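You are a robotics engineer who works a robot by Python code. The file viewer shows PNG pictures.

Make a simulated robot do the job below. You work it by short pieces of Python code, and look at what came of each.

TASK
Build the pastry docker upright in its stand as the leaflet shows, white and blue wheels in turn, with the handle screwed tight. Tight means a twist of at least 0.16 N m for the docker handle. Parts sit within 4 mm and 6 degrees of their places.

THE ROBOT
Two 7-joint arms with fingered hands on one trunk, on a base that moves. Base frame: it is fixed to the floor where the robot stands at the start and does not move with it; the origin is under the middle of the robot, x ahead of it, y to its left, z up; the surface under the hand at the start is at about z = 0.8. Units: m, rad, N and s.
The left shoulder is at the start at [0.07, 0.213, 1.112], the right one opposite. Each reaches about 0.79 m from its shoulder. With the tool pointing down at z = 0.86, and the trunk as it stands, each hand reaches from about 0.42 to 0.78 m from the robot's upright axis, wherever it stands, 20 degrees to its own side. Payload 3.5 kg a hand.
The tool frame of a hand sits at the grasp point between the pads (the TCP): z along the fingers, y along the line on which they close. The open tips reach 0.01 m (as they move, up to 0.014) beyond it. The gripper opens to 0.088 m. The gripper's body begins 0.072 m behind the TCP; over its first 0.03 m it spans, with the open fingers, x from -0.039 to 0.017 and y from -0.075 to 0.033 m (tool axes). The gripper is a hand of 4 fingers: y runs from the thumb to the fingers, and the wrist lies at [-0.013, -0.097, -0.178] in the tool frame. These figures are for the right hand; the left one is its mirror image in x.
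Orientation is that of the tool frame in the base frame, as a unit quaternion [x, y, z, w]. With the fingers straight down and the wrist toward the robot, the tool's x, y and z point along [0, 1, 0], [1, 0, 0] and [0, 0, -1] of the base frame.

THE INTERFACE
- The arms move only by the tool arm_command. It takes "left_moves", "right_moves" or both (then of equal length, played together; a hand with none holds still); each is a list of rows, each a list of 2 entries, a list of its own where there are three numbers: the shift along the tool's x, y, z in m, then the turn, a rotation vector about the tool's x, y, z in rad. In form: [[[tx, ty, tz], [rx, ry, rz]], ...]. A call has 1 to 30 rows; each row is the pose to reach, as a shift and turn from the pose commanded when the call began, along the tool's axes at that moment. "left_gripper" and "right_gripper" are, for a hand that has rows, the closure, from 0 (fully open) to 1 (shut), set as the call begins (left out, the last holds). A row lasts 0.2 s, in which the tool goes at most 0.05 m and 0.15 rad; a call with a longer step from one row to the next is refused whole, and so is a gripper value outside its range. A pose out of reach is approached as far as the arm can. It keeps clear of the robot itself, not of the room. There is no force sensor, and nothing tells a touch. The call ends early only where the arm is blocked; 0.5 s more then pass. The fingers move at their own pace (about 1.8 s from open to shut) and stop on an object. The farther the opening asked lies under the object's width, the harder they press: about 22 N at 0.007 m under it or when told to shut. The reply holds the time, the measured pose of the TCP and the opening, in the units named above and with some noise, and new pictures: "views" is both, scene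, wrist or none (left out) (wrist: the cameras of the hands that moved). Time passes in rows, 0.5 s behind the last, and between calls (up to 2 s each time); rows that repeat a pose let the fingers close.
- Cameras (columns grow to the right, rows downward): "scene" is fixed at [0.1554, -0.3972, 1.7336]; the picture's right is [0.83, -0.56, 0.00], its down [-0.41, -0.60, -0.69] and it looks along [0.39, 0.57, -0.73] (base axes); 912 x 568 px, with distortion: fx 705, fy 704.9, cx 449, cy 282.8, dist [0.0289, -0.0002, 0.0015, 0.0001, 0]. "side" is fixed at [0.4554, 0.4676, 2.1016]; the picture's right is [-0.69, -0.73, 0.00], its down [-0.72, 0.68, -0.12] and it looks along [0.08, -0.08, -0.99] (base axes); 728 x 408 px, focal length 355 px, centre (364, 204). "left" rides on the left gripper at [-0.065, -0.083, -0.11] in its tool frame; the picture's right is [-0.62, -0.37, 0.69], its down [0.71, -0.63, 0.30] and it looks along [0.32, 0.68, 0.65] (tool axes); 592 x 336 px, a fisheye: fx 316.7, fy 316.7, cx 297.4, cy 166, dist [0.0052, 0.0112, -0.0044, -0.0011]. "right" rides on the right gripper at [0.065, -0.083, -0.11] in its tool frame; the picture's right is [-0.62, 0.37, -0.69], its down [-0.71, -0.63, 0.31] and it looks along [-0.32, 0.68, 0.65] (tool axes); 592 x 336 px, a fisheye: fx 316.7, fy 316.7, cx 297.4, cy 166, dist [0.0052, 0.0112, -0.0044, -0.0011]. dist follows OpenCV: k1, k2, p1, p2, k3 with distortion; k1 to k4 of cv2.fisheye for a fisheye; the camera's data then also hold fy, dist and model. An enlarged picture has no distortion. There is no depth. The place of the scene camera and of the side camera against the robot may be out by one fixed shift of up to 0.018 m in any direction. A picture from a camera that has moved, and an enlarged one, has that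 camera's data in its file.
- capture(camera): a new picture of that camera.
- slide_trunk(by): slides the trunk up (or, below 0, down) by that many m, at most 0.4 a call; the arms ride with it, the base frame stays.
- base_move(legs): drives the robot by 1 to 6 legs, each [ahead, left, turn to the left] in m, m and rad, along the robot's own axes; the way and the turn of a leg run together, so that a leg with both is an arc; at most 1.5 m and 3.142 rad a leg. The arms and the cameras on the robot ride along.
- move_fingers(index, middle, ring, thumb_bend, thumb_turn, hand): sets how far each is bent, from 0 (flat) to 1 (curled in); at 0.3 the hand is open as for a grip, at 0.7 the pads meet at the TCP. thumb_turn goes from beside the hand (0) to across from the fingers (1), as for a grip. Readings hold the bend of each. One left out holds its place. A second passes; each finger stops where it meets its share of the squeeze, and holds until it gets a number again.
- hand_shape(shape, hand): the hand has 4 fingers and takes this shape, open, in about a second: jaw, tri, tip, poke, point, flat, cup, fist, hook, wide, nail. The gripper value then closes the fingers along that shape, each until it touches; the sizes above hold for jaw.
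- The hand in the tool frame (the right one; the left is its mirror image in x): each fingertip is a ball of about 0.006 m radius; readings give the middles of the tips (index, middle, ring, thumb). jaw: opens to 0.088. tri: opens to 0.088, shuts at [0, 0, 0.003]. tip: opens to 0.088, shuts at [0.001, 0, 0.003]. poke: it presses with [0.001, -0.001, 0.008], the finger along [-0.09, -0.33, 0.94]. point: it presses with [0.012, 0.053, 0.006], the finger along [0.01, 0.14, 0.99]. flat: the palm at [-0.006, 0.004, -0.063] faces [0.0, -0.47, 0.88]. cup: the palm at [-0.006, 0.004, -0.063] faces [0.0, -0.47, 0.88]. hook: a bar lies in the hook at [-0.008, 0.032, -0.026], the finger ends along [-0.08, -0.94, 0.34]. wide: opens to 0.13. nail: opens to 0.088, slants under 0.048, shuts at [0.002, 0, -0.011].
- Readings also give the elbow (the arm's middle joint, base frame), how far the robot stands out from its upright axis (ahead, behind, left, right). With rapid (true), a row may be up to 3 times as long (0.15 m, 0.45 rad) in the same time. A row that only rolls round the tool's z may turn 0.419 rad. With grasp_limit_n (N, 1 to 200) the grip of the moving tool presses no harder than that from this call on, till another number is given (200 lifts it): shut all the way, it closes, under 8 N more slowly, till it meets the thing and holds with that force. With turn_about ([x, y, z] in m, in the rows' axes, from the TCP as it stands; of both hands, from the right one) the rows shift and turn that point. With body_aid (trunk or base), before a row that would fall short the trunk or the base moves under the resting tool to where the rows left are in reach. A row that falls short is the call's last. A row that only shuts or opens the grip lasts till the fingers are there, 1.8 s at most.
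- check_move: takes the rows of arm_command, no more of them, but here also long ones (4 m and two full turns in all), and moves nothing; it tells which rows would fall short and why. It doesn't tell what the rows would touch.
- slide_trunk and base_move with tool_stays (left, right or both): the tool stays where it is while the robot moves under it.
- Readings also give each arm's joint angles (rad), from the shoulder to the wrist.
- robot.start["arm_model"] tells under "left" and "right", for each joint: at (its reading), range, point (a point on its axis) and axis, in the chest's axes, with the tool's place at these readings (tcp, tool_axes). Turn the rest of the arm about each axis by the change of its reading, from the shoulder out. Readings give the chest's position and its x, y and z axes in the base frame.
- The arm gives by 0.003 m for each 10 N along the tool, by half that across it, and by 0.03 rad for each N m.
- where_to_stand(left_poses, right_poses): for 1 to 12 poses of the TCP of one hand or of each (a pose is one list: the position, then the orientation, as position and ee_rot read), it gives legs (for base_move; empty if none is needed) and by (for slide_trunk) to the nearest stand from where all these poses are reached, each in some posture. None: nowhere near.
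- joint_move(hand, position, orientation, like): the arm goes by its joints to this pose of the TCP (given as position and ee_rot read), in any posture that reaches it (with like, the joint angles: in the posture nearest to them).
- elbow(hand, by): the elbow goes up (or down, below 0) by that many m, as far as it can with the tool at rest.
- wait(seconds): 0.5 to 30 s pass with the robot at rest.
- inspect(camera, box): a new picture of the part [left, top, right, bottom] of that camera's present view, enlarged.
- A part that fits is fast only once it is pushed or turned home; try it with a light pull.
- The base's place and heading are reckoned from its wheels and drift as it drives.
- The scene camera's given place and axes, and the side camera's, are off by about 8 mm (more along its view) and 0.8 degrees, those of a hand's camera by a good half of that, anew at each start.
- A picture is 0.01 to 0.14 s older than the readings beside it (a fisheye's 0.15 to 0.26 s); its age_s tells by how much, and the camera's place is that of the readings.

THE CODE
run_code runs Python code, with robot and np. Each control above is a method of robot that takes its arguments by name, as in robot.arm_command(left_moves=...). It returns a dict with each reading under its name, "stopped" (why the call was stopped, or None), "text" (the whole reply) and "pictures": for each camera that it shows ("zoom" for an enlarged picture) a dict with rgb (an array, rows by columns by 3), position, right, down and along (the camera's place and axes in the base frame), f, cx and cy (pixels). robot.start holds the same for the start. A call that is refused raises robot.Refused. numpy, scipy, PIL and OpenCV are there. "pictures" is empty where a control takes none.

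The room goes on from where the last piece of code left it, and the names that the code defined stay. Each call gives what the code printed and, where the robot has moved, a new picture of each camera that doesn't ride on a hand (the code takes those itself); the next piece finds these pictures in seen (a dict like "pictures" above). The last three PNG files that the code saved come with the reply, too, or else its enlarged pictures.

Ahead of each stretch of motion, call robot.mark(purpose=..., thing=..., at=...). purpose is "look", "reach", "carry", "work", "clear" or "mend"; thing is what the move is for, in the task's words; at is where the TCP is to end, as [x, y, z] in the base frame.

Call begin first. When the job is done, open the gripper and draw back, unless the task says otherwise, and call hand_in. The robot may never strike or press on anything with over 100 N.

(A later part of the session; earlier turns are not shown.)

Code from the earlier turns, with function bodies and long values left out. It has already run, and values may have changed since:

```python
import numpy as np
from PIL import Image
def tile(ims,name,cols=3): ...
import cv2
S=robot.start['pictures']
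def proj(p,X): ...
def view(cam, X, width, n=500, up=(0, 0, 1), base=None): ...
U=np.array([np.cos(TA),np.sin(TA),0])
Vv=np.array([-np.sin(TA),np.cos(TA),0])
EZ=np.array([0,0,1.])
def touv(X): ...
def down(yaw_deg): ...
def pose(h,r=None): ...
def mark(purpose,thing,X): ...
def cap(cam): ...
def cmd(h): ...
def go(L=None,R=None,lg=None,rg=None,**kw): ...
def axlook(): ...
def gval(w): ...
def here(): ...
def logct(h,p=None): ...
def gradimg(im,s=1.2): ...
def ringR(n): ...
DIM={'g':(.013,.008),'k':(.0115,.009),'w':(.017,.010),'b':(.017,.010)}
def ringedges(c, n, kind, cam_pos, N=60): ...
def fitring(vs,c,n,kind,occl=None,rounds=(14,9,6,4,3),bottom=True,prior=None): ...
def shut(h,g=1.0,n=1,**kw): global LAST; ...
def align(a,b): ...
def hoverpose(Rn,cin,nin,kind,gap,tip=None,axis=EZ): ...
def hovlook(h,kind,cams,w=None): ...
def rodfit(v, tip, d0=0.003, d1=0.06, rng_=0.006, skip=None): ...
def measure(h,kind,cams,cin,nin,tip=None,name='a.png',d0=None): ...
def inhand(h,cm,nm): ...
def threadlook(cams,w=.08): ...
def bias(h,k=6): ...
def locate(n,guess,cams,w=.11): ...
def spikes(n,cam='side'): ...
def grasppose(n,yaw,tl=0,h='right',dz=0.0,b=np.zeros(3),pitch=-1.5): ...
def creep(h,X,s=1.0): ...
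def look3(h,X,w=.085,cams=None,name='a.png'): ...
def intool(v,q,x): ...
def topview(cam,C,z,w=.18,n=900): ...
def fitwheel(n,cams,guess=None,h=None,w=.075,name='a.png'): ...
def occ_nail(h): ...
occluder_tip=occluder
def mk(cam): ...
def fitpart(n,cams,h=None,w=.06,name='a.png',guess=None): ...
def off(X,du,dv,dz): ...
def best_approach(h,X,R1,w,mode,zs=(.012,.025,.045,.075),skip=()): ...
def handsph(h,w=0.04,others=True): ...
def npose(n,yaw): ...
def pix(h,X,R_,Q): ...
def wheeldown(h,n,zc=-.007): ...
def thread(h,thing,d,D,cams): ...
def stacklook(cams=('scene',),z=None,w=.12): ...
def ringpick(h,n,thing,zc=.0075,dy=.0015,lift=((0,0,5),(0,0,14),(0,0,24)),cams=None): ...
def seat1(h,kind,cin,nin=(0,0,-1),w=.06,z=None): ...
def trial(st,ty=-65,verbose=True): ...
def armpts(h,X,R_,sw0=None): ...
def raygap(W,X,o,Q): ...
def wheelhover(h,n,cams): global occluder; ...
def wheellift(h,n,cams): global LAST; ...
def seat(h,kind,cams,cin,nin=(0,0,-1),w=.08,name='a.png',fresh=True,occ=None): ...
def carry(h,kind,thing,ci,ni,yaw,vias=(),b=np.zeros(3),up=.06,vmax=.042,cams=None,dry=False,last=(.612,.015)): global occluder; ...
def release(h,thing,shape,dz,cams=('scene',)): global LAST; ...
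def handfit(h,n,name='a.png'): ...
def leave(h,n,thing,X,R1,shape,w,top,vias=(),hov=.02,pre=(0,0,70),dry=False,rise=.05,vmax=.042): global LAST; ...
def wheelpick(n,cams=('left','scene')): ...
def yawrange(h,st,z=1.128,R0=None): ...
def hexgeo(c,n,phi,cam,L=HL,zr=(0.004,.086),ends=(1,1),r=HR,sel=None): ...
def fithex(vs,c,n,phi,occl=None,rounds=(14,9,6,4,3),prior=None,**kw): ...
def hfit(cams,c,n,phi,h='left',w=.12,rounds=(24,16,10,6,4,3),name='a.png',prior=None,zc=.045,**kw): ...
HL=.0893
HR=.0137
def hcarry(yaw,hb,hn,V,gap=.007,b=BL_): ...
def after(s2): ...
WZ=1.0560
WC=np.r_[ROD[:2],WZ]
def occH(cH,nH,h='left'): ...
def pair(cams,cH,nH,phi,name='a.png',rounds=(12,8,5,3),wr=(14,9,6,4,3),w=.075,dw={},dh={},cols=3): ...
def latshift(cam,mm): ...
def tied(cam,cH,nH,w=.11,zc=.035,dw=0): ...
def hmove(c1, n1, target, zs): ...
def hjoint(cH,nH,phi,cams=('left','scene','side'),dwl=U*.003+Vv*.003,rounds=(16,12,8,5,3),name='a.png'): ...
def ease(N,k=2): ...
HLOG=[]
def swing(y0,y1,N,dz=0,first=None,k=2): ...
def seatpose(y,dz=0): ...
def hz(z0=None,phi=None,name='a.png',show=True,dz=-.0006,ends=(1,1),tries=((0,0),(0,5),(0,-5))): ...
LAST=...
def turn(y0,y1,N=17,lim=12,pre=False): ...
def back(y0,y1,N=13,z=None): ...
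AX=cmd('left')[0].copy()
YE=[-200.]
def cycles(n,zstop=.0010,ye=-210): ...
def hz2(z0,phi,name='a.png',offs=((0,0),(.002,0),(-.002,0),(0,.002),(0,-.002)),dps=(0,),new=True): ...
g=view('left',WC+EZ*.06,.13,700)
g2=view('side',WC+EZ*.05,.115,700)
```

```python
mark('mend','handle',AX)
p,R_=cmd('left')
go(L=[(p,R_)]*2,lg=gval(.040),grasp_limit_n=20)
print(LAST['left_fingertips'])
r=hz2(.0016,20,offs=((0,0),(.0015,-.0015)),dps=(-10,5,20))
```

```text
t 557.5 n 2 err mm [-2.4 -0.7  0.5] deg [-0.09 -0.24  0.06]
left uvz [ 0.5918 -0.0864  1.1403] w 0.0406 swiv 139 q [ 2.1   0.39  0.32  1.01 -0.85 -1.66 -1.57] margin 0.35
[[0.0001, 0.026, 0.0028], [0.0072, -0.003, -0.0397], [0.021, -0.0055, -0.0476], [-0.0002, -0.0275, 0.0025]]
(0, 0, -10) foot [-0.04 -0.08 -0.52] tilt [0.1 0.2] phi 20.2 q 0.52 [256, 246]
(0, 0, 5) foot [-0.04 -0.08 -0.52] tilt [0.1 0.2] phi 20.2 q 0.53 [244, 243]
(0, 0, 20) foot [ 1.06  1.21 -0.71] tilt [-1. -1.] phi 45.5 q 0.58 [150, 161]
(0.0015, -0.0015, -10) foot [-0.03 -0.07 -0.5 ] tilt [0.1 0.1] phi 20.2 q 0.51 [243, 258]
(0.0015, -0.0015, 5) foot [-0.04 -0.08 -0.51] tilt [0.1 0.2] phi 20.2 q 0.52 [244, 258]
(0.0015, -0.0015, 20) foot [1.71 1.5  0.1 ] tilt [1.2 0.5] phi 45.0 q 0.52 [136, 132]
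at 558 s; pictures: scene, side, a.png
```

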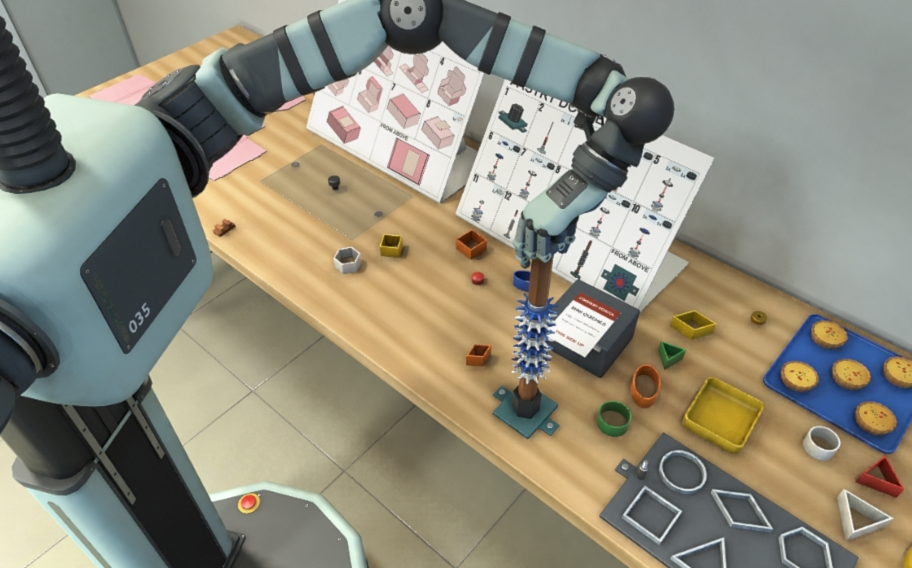

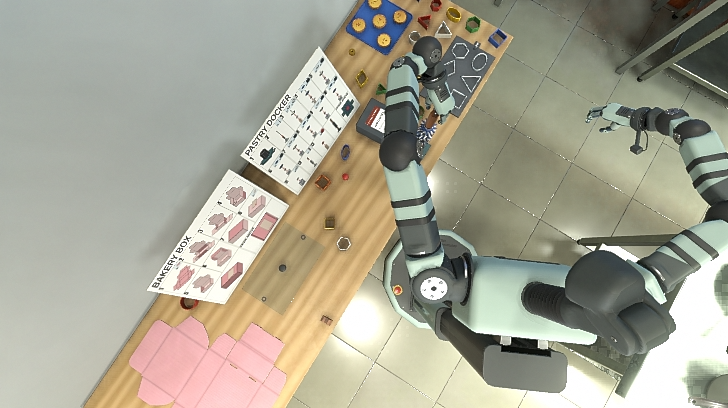

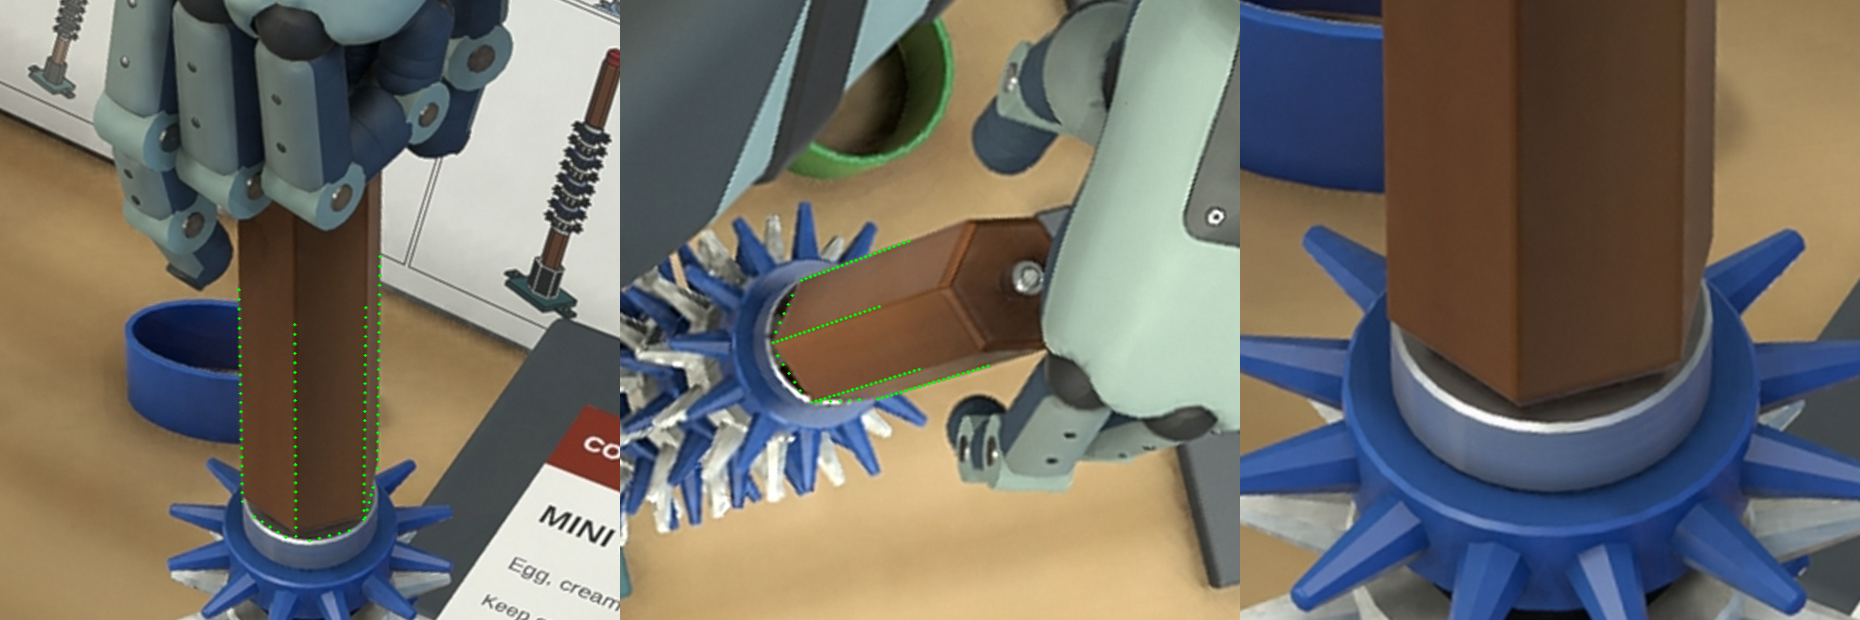

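```python
def footpic(c,phi,zs=(0,.001,.002),name='a.png',w=.034):
    g=view('scene',WC,w,1000);im=g['rgb'].copy()
    for z,col in zip(zs,((255,0,0),(0,255,0),(0,255,255))):
        for k in range(6):
            a=np.radians(phi+60*k);X=np.array([c[0],c[1],WZ+z])+HR*np.array([np.cos(a),np.sin(a),0])
            if (X-c)@(g['position']-c)>-.003:
                u=proj(g,X);cv2.circle(im,(int(u[0]),int(u[1])),3,col,-1)
    tile([Image.fromarray(im),Image.fromarray(g['rgb'])],name,2)
footpic(r[0],np.degrees(r[2]))
```

```text
Traceback (most recent call last):
  File "code286", line 9, in <module>
    footpic(r[0],np.degrees(r[2]))
    ~~~~~~~^^^^^^^^^^^^^^^^^^^^^^^
  File "code286", line 7, in footpic
    u=proj(g,X);cv2.circle(im,(int(u[0]),int(u[1])),3,col,-1)
                               ~~~^^^^^^
TypeError: only length-1 arrays can be converted to Python scalars
at 558 s; pictures: 2358_zoom.png
```

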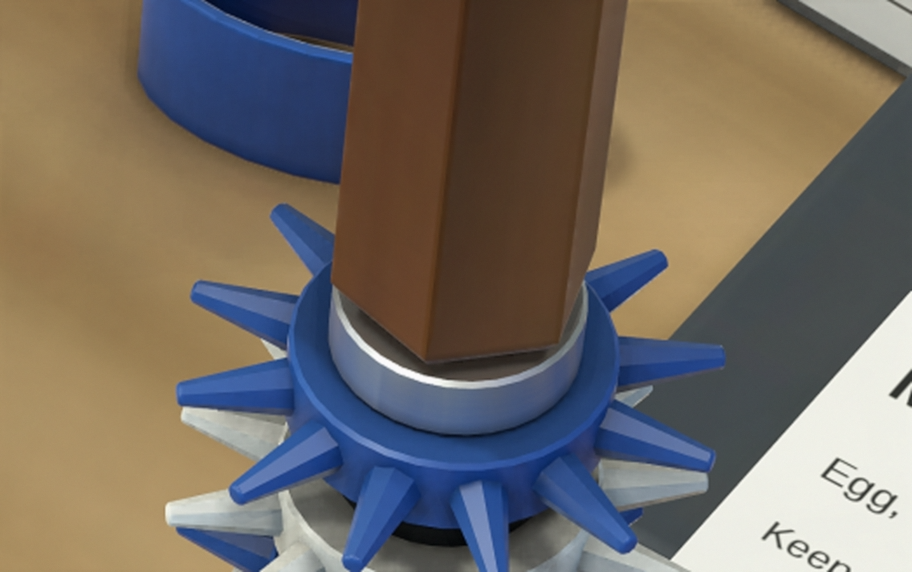

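```python
def footpic(c,phi,zs=(0,.001,.002),name='a.png',w=.034):
    g=view('scene',WC,w,980);im=g['rgb'].copy()
    for z,col in zip(zs,((255,0,0),(0,255,0),(0,255,255))):
        for k in range(6):
            a=np.radians(phi+60*k);X=np.array([c[0],c[1],WZ+z])+HR*np.array([np.cos(a),np.sin(a),0])
            if (X-c)[:2]@(g['position']-c)[:2]>-.003:
                u=np.ravel(proj(g,X));cv2.circle(im,(int(u[0]),int(u[1])),3,col,-1)
    tile([Image.fromarray(im),Image.fromarray(g['rgb'])],name,2)
footpic(r[0],np.degrees(r[2]))
```

```text
at 558 s; pictures: a.png
```

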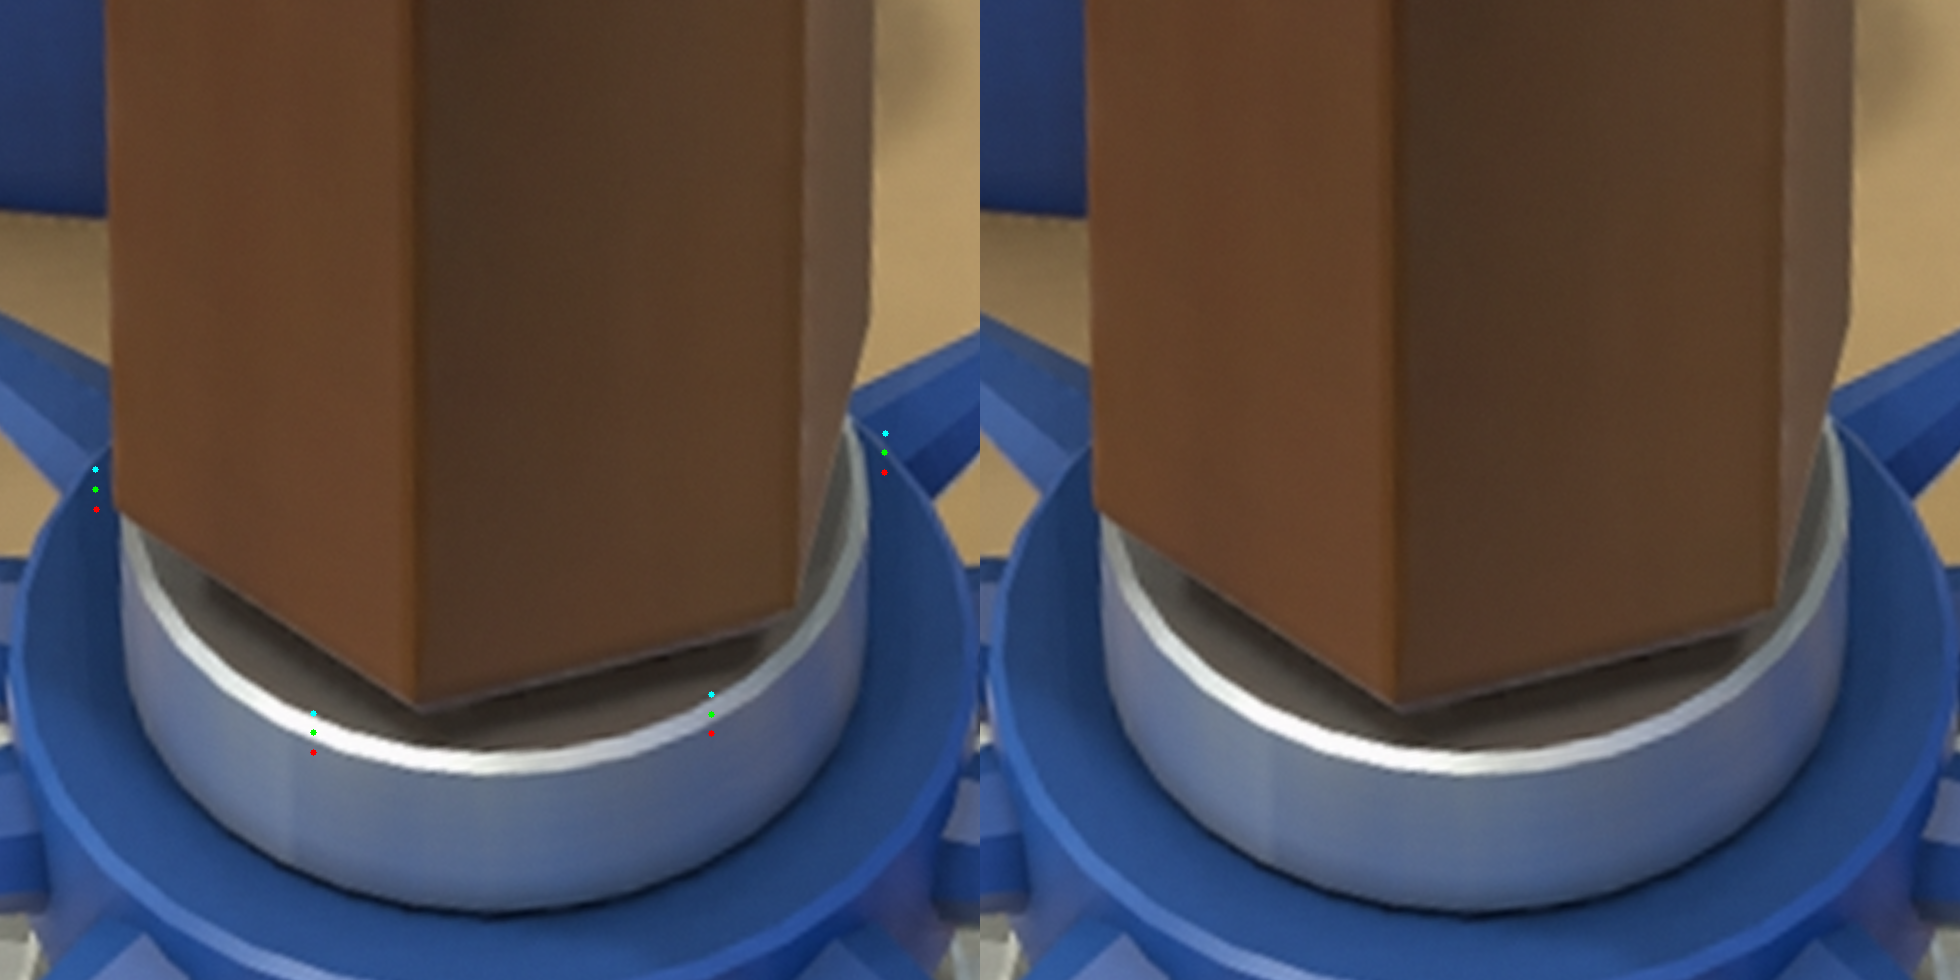

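```python
def footpic(c,phi,zs=(0,.001,.002),name='a.png',w=.034):
    g=view('scene',WC,w,980);im=g['rgb'].copy()
    for z,col in zip(zs,((255,0,0),(0,255,0),(0,255,255))):
        for k in range(6):
            a=np.radians(phi+60*k);X=np.array([c[0],c[1],WZ+z])+HR*(U*np.cos(a)+Vv*np.sin(a))
            if (X-c)[:2]@(g['position']-c)[:2]>-.005:
                u=np.ravel(proj(g,X));cv2.circle(im,(int(u[0]),int(u[1])),3,col,-1)
    for a in np.radians(np.arange(0,360,5)):
        for z in (0,):
            u=np.ravel(proj(g,WC+EZ*z+DIM['g'][0]*(U*np.cos(a)+Vv*np.sin(a))));cv2.circle(im,(int(u[0]),int(u[1])),2,(255,255,0),-1)
    tile([Image.fromarray(im),Image.fromarray(g['rgb'])],name,2)
print(DIM);footpic(r[0],np.degrees(r[2]))
```

```text
{'g': (0.013, 0.008), 'k': (0.0115, 0.009), 'w': (0.017, 0.0097), 'b': (0.017, 0.0097)}
at 558 s; pictures: a.png
```

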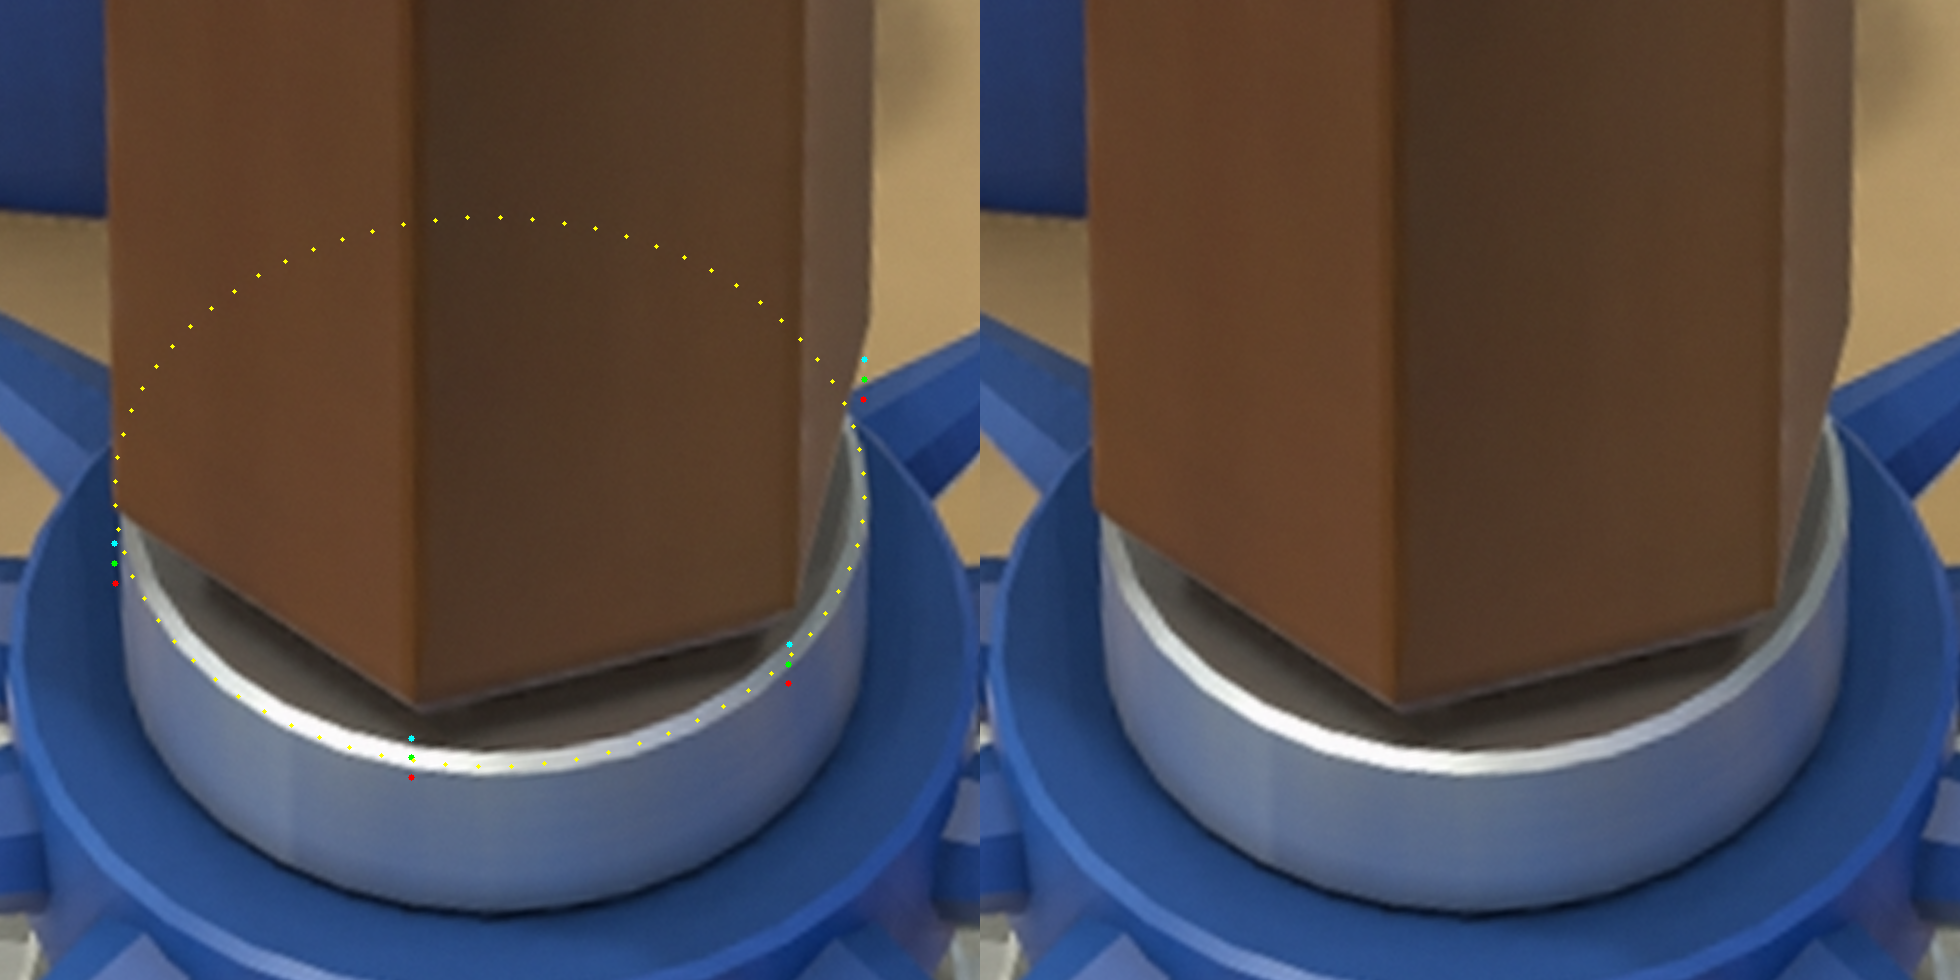

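```python
print(HR,HL,touv(r[0]-WC)*1e3,np.degrees(r[2]))
ims=[]
for cam,ctr,w in(('scene',WC,.04),('side',WC+EZ*.005,.05),('side',WC+EZ*.09,.05)):
    g=view(cam,ctr,w,650);im=g['rgb'].copy()
    for z,col in((0,(255,0,0)),(.002,(0,255,0))):
        E,sel=hexgeo(WC+EZ*z,EZ,r[2],g['position'],ends=(1,1),zr=(.003,.06))
        for X in E:
            for u in proj(g,X): cv2.circle(im,(int(u[0]),int(u[1])),2,col,-1)
    ims.append(Image.fromarray(im))
tile(ims,'a.png',3)
E,sel=hexgeo(WC,EZ,r[2],view('scene',WC,.04,100)['position'],ends=(1,1),zr=(.003,.06))
for X in E: print((touv(X[0]-WC)*1e3).round(1),(touv(X[-1]-WC)*1e3).round(1))
```

```text
0.0137 0.0893 [-0.0325 -0.0667 -0.4987] 20.206361045529214
[10.4  6.3 88.7] [ 4.3 11.4 88.7]
[-0.2 12.2 88.7] [-7.7  9.4 88.7]
[-10.5   8.8   3. ] [-10.5   8.8  60. ]
[-10.8   5.9   0.5] [-12.1  -2.    0.5]
[-10.7   5.9  88.7] [-12.   -2.   88.7]
[-12.9  -4.7   3. ] [-12.9  -4.7  60. ]
[-10.5  -6.3   0.5] [ -4.3 -11.5   0.5]
[-10.4  -6.3  88.7] [ -4.3 -11.4  88.7]
[ -2.3 -13.5   3. ] [ -2.3 -13.5  60. ]
[  0.2 -12.3   0.5] [ 7.8 -9.5  0.5]
[  0.2 -12.2  88.7] [ 7.7 -9.4 88.7]
[10.5 -8.8  3. ] [10.5 -8.8 60. ]
[10.7 -5.9 88.7] [12.   2.  88.7]
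at 558 s; pictures: a.png
```

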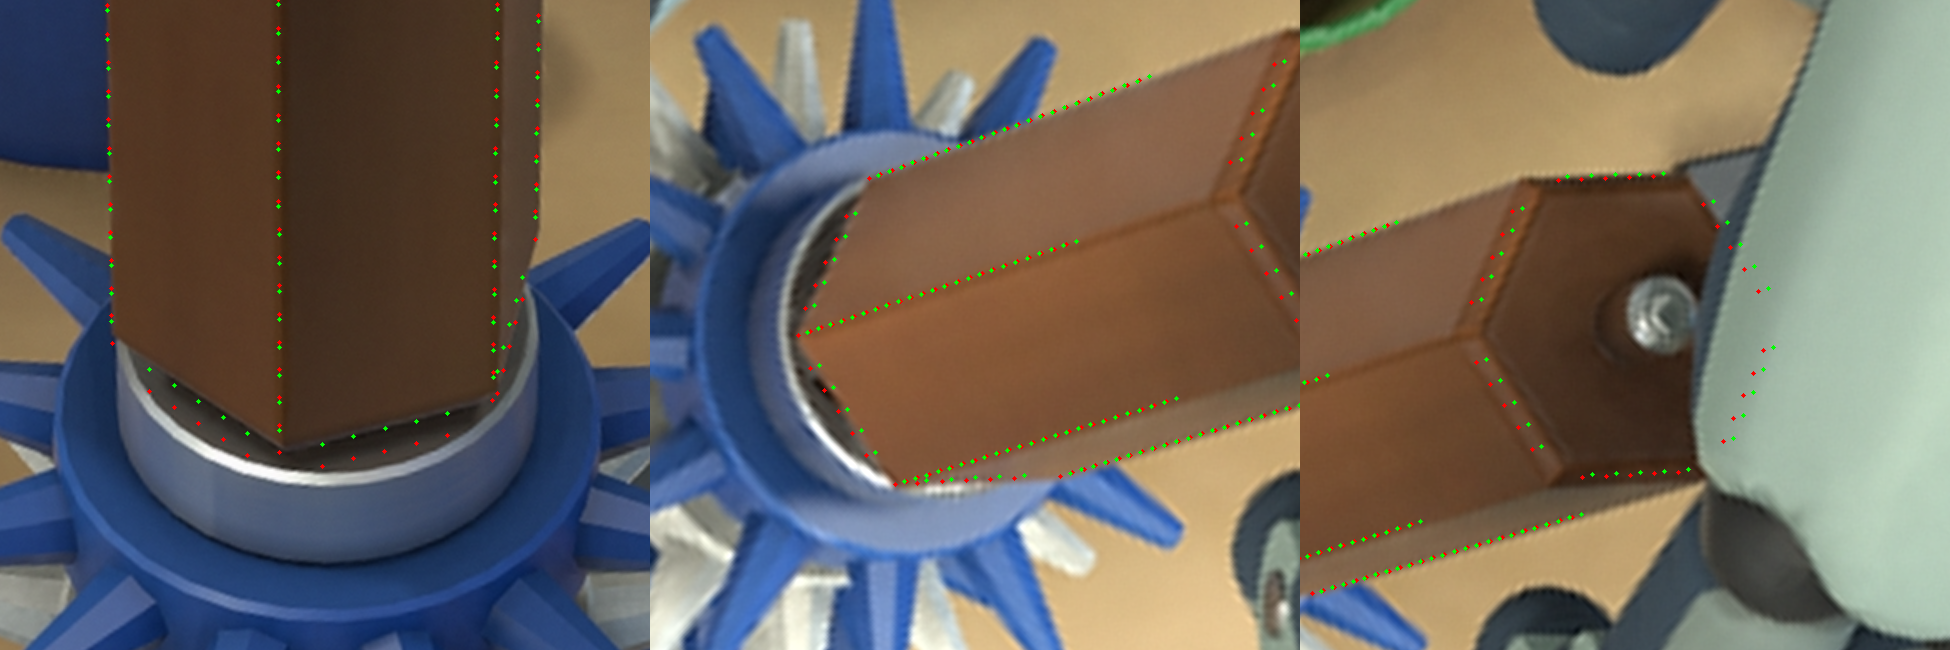

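```python
import os
def inhand(phi,foot,name='a.png',d0=None):
    p,R_=pose('left');T=np.array(LAST['left_fingertips']);top=WC+EZ*(foot+HL)
    v=view('left',p,.075,900);c0=np.r_[p[:2],WZ+foot]+(0 if d0 is None else d0)
    best=None
    for dx,dy in((0,0),(.003,0),(-.003,0),(0,.003),(0,-.003),(0,-.006)):
        r=fithex([v],c0+R_@np.array([dx,dy,0]),EZ,np.radians(phi),occluder_tip('left'),rounds=(30,20,12,7,4),ends=(0,1),zr=(.05,.087),prior=lambda a,b:np.r_[(b-EZ)/.002,(a[2]-WZ-foot)/.00005])
        cnt=int(((r[3][0][...,1]==255)&(r[3][0][...,0]<40)).sum());sc=cnt/(r[4]+.6)
        if best is None or sc>best[0]: best=(sc,r)
    r=best[1];t=r[0]+r[1]*HL;im=r[3][0]
    print('top in tool mm',(R_.T@(t-p)*1e3).round(1),'phi %.1f q %.2f'%(np.degrees(r[2]),r[4]))
    for i in(0,3):
        X=p+R_@T[i];u=proj(v,X)[0];cv2.circle(im,(int(u[0]),int(u[1])),int(.006*v['f']/np.linalg.norm(X-v['position'])),(255,0,0),1)
    ims=[Image.fromarray(im)]
    for cam in('scene','side'):
        g=view(cam,top,.075,540);i2=g['rgb'].copy()
        for i in(0,3):
            X=p+R_@T[i];u=proj(g,X)[0];cv2.circle(i2,(int(u[0]),int(u[1])),int(.006*g['f']/np.linalg.norm(X-g['position'])),(255,0,0),1)
        ims.append(Image.fromarray(i2))
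    o=Image.new('RGB',(1440,1080));o.paste(ims[0],(0,0));o.paste(ims[1],(900,0));o.paste(ims[2],(900,540));o.save(name)
    return r
r2=inhand(20.2,.0018)
```

```text
top in tool mm [ 0.7  4.6 -7.8] phi 22.8 q 0.39
at 558 s; pictures: a.png
```

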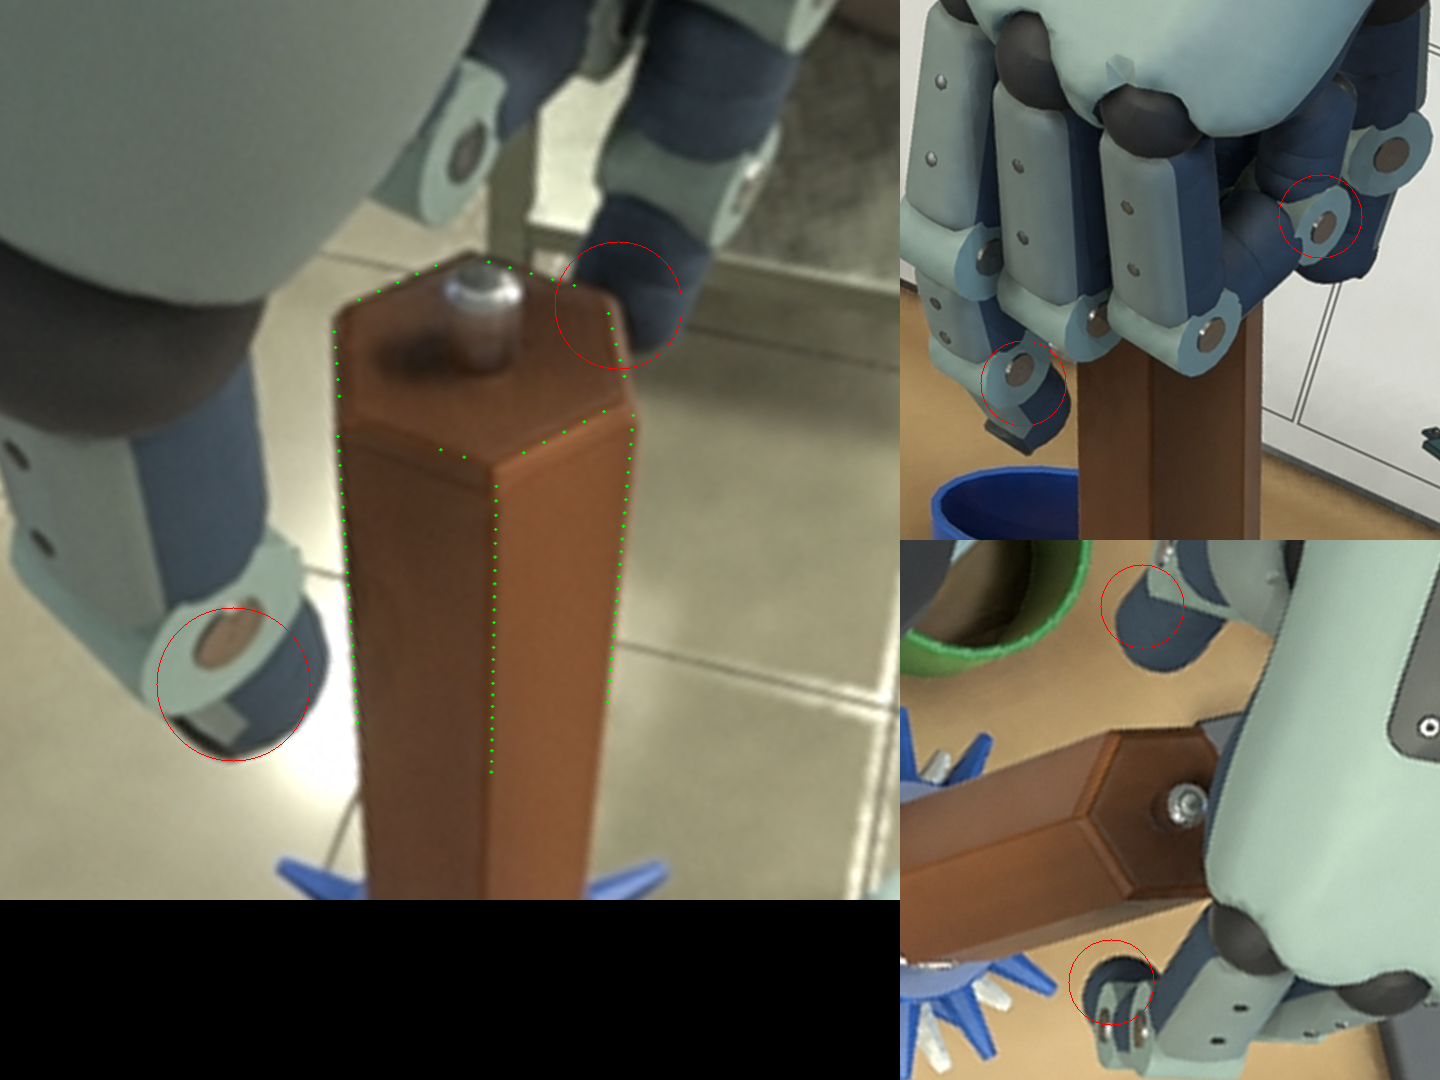

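```python
p,R_=cmd('left');mark('reach','handle',AX)
go(L=swing(-200,-68,10))
r2=inhand(20.2,.0018)
r=hz2(.0018,20.2,offs=((0,0),),name='b.png')
```

```text
t 560.5 n 10 err mm [-2.5 -0.5 -0. ] deg [-0.   -0.36 -0.33]
left uvz [ 0.5918 -0.0862  1.1398] w 0.0407 swiv 176 q [ 2.76  0.09 -0.03  2.07 -0.02 -0.04 -0.16] margin 0.21
top in tool mm [-0.1 -0.1 -8.3] phi 17.3 q 0.43
(0, 0, 0) foot [ 0.07 -0.    2.1 ] tilt [0.7 0.5] phi 19.5 q 0.51 [237, 75]
at 561 s; pictures: scene, side, a.png, b.png
```

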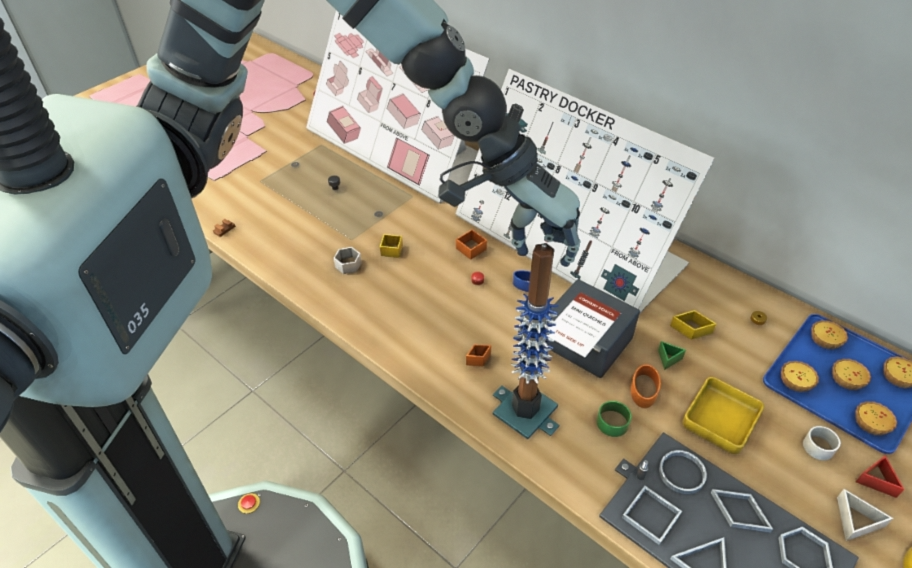

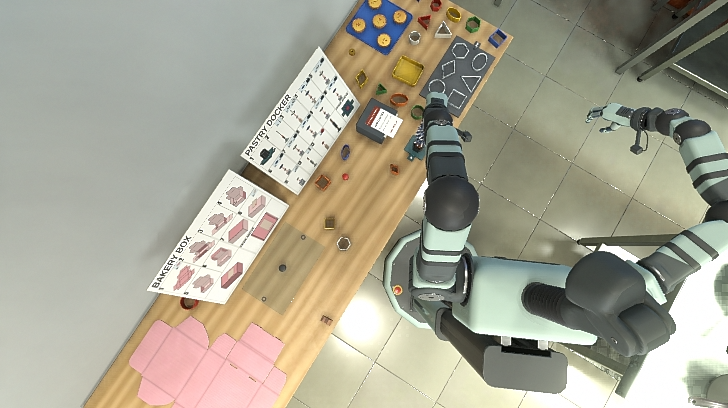

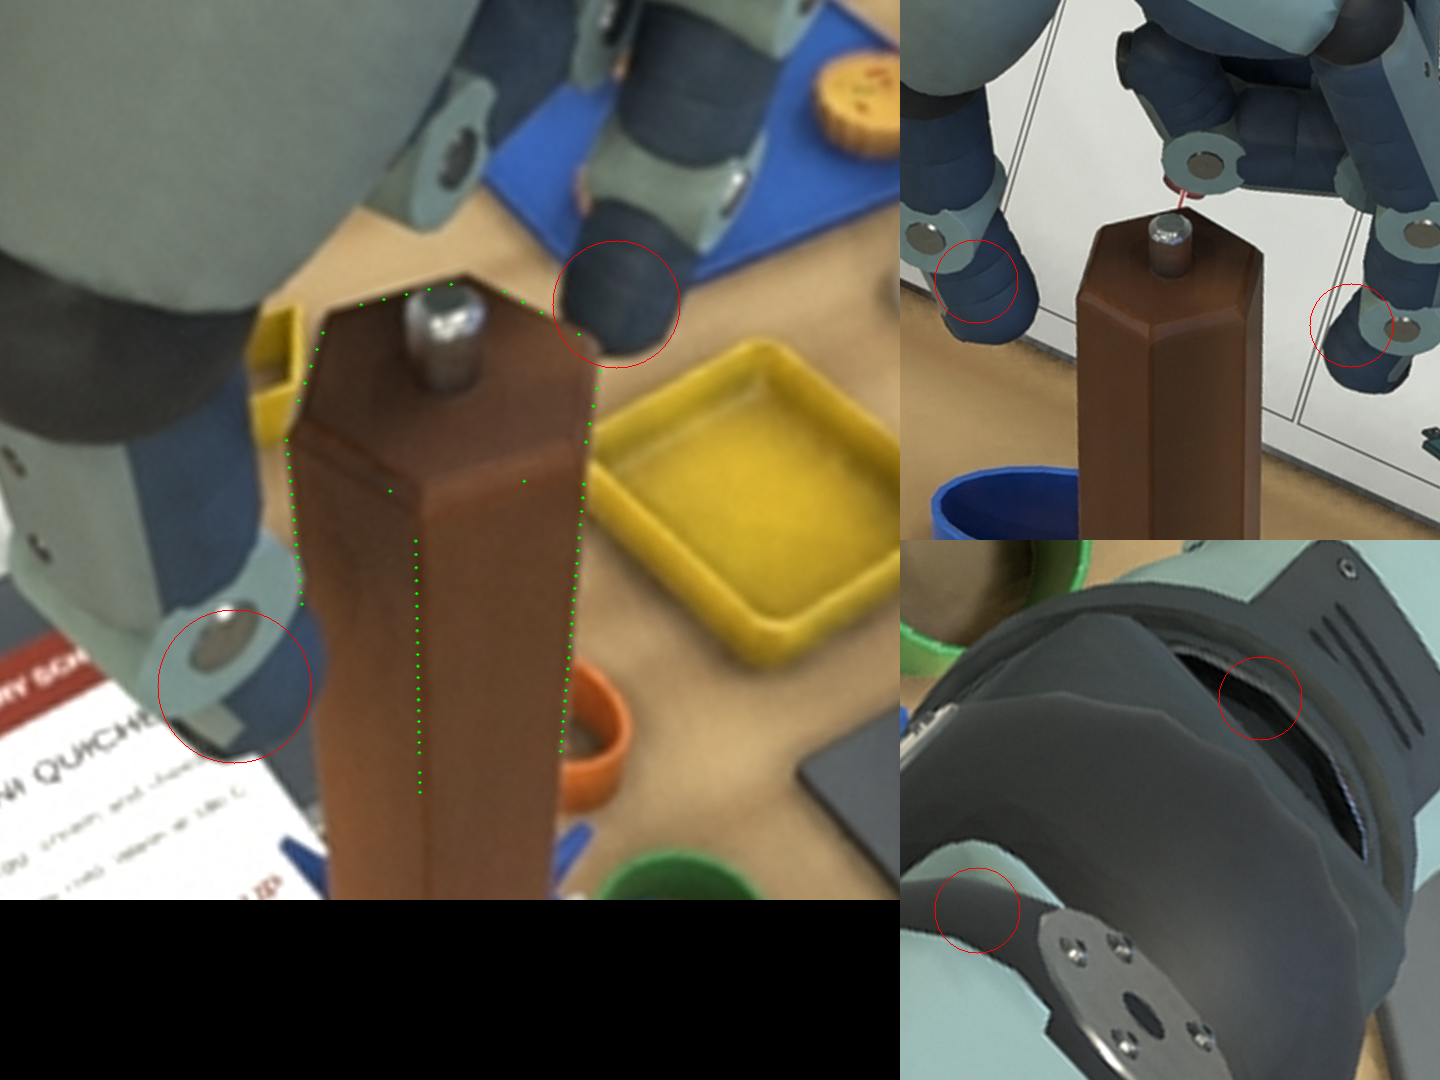

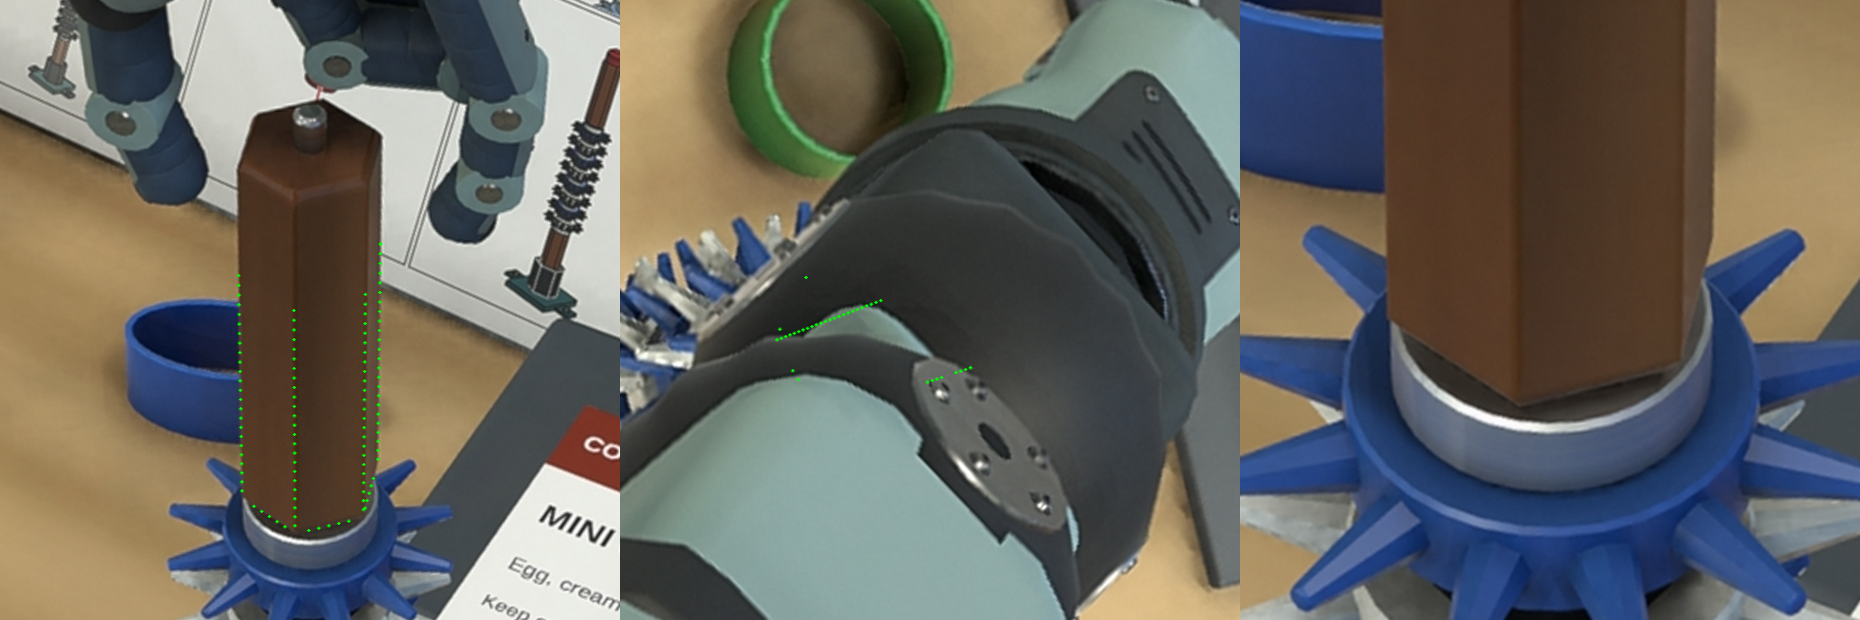

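```python
p,R_=cmd('left');AX=p+R_@np.array([-.0007,-.002,0]);mark('work','handle',AX)
def rd():
    T=np.array(LAST['left_fingertips'])[[0,3]]*1e3;p,R_=pose('left');pc,Rc=cmd('left')
    e=Rotation.from_matrix(R_@Rc.T).as_rotvec()
    print('index',T[0].round(1),'thumb',T[1].round(1),'dx %.1f'%(T[0,0]-T[1,0]),'yawerr %.2f'%np.degrees(e[2]),'pos',touv(p).round(4))
from scipy.spatial.transform import Rotation
def hphi(phi,z0=.002,name='a.png'):
    S['scene']=cap('scene');v=view('scene',WC+EZ*.05,.115,620);oc=occluder_tip('left');out=[]
    rt=np.cross(WC-v['position'],EZ);rt/=np.linalg.norm(rt);al=np.cross(EZ,rt)
    for dp in(-20,-10,0,10,20):
      for d in(-.003,0,.003):
        c0=WC+EZ*z0+rt*d
        r=fithex([v],c0,EZ,np.radians(phi+dp),oc,rounds=(9,6,4,3),ends=(0,0),zr=(.003,.06),prior=lambda a,b:np.r_[(b-EZ)@al/.001,(b-EZ)@rt/.03,(a[2]-WZ-z0)/.0001,(a-WC)@al/.0001])
        cnt=int(((r[3][0][...,1]==255)&(r[3][0][...,0]<40)).sum());out.append((cnt/(r[4]+.6),r))
    r=max(out,key=lambda t:t[0])[1];print('phi %.1f side shift %.1f q %.2f'%(np.degrees(r[2]),(r[0]-WC)@rt*1e3,r[4]))
    tile([Image.fromarray(r[3][0]),Image.fromarray(view('scene',WC,.05,620)['rgb']),Image.fromarray(view('left',pose('left')[0],.07,620)['rgb'])],name,3)
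    return np.degrees(r[2])
go(L=[(AX.copy(),down(-68))]*4,lg=1.0,grasp_limit_n=20,quiet=True);rd()
go(L=swing(-68,-88,3,k=1),quiet=True);rd()
ph=hphi(5)
```

```text
index [-0.2 14.2  4.7] thumb [ -0.3 -19.3   2.7] dx 0.1 yawerr -0.33 pos [ 0.5904 -0.0845  1.1402]
index [ 0.4 14.1  3.6] thumb [ -5.1 -15.8   2.4] dx 5.5 yawerr -0.14 pos [ 0.5913 -0.0843  1.1398]
phi 16.1 side shift -1.4 q 0.35
at 563 s; pictures: scene, side, a.png
```

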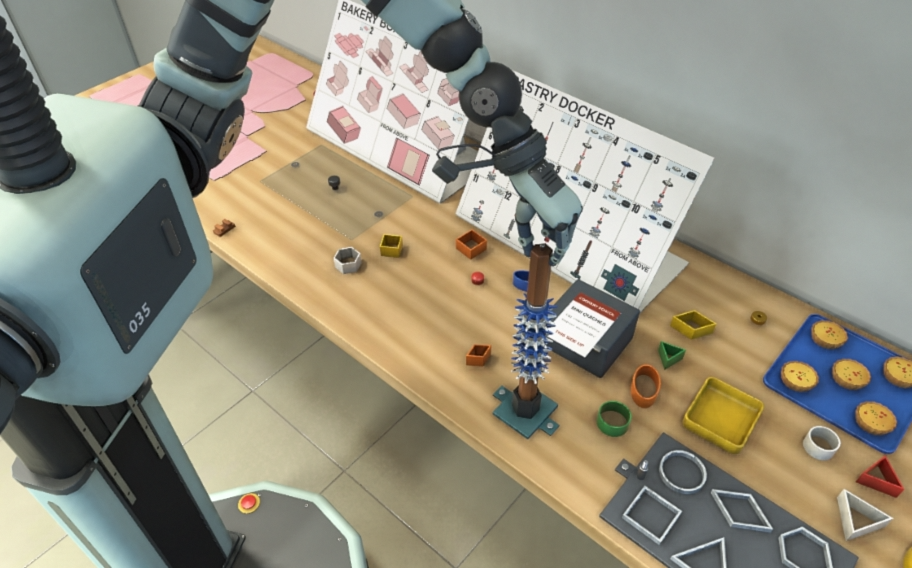

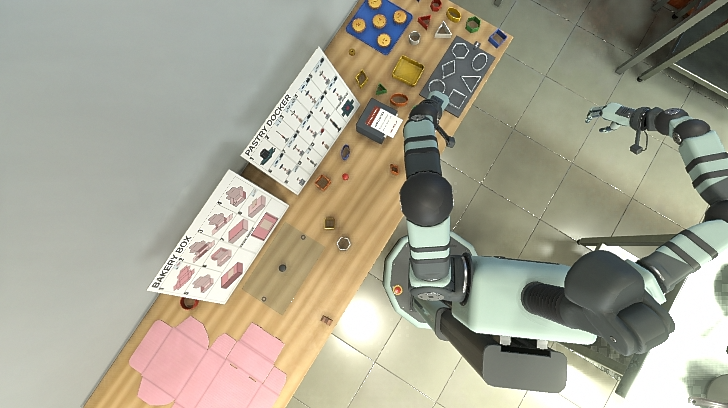

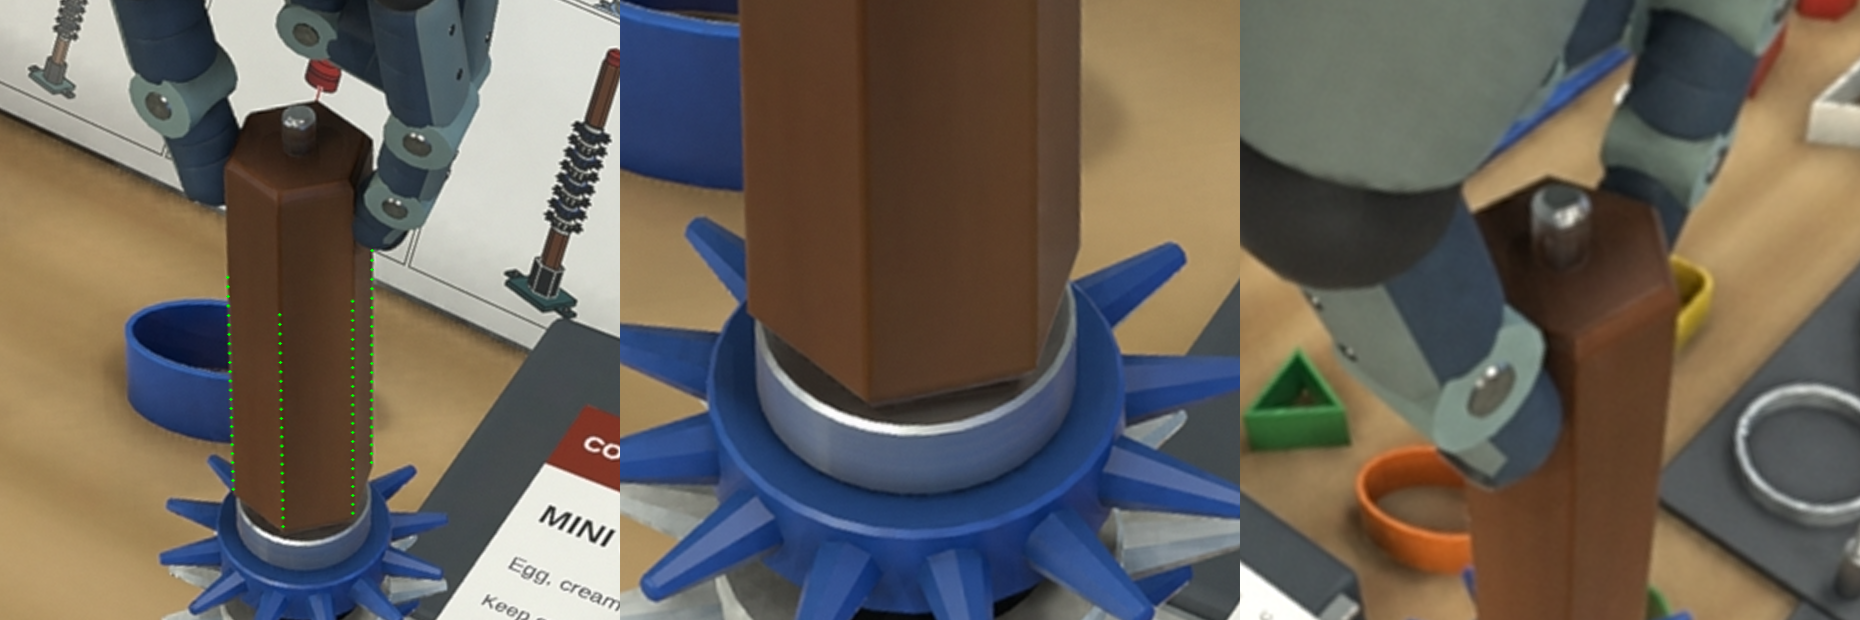

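```python
print(here(),pose('right'),LAST['chest'] if 'chest' in LAST else [k for k in LAST])
```

```text
(np.float64(0.17495411779258843), np.float64(0.2789945925632221), np.float64(-63.57575106416045), 1.2653) (array([ 0.2414, -0.3218,  1.0303]), array([[-0.0661,  0.9978, -0.0015],
       [ 0.9978,  0.0661,  0.0014],
       [ 0.0015, -0.0014, -1.    ]])) ['stopped', 'text', 'time_s', 'left_position', 'left_ee_rot', 'left_gripper_width', 'left_shape', 'left_bend', 'left_fingertips', 'left_joint angles', 'left_elbow', 'right_position', 'right_ee_rot', 'right_gripper_width', 'right_shape', 'right_bend', 'right_fingertips', 'right_joint angles', 'right_elbow', "left joints allow a turn about the tool's z of", 'trunk travel left (down, up)', 'robot x, y, heading', 'stands out', 'chest position', 'chest axes', 'pictures']
at 563 s; pictures: none, as the robot has not moved
```

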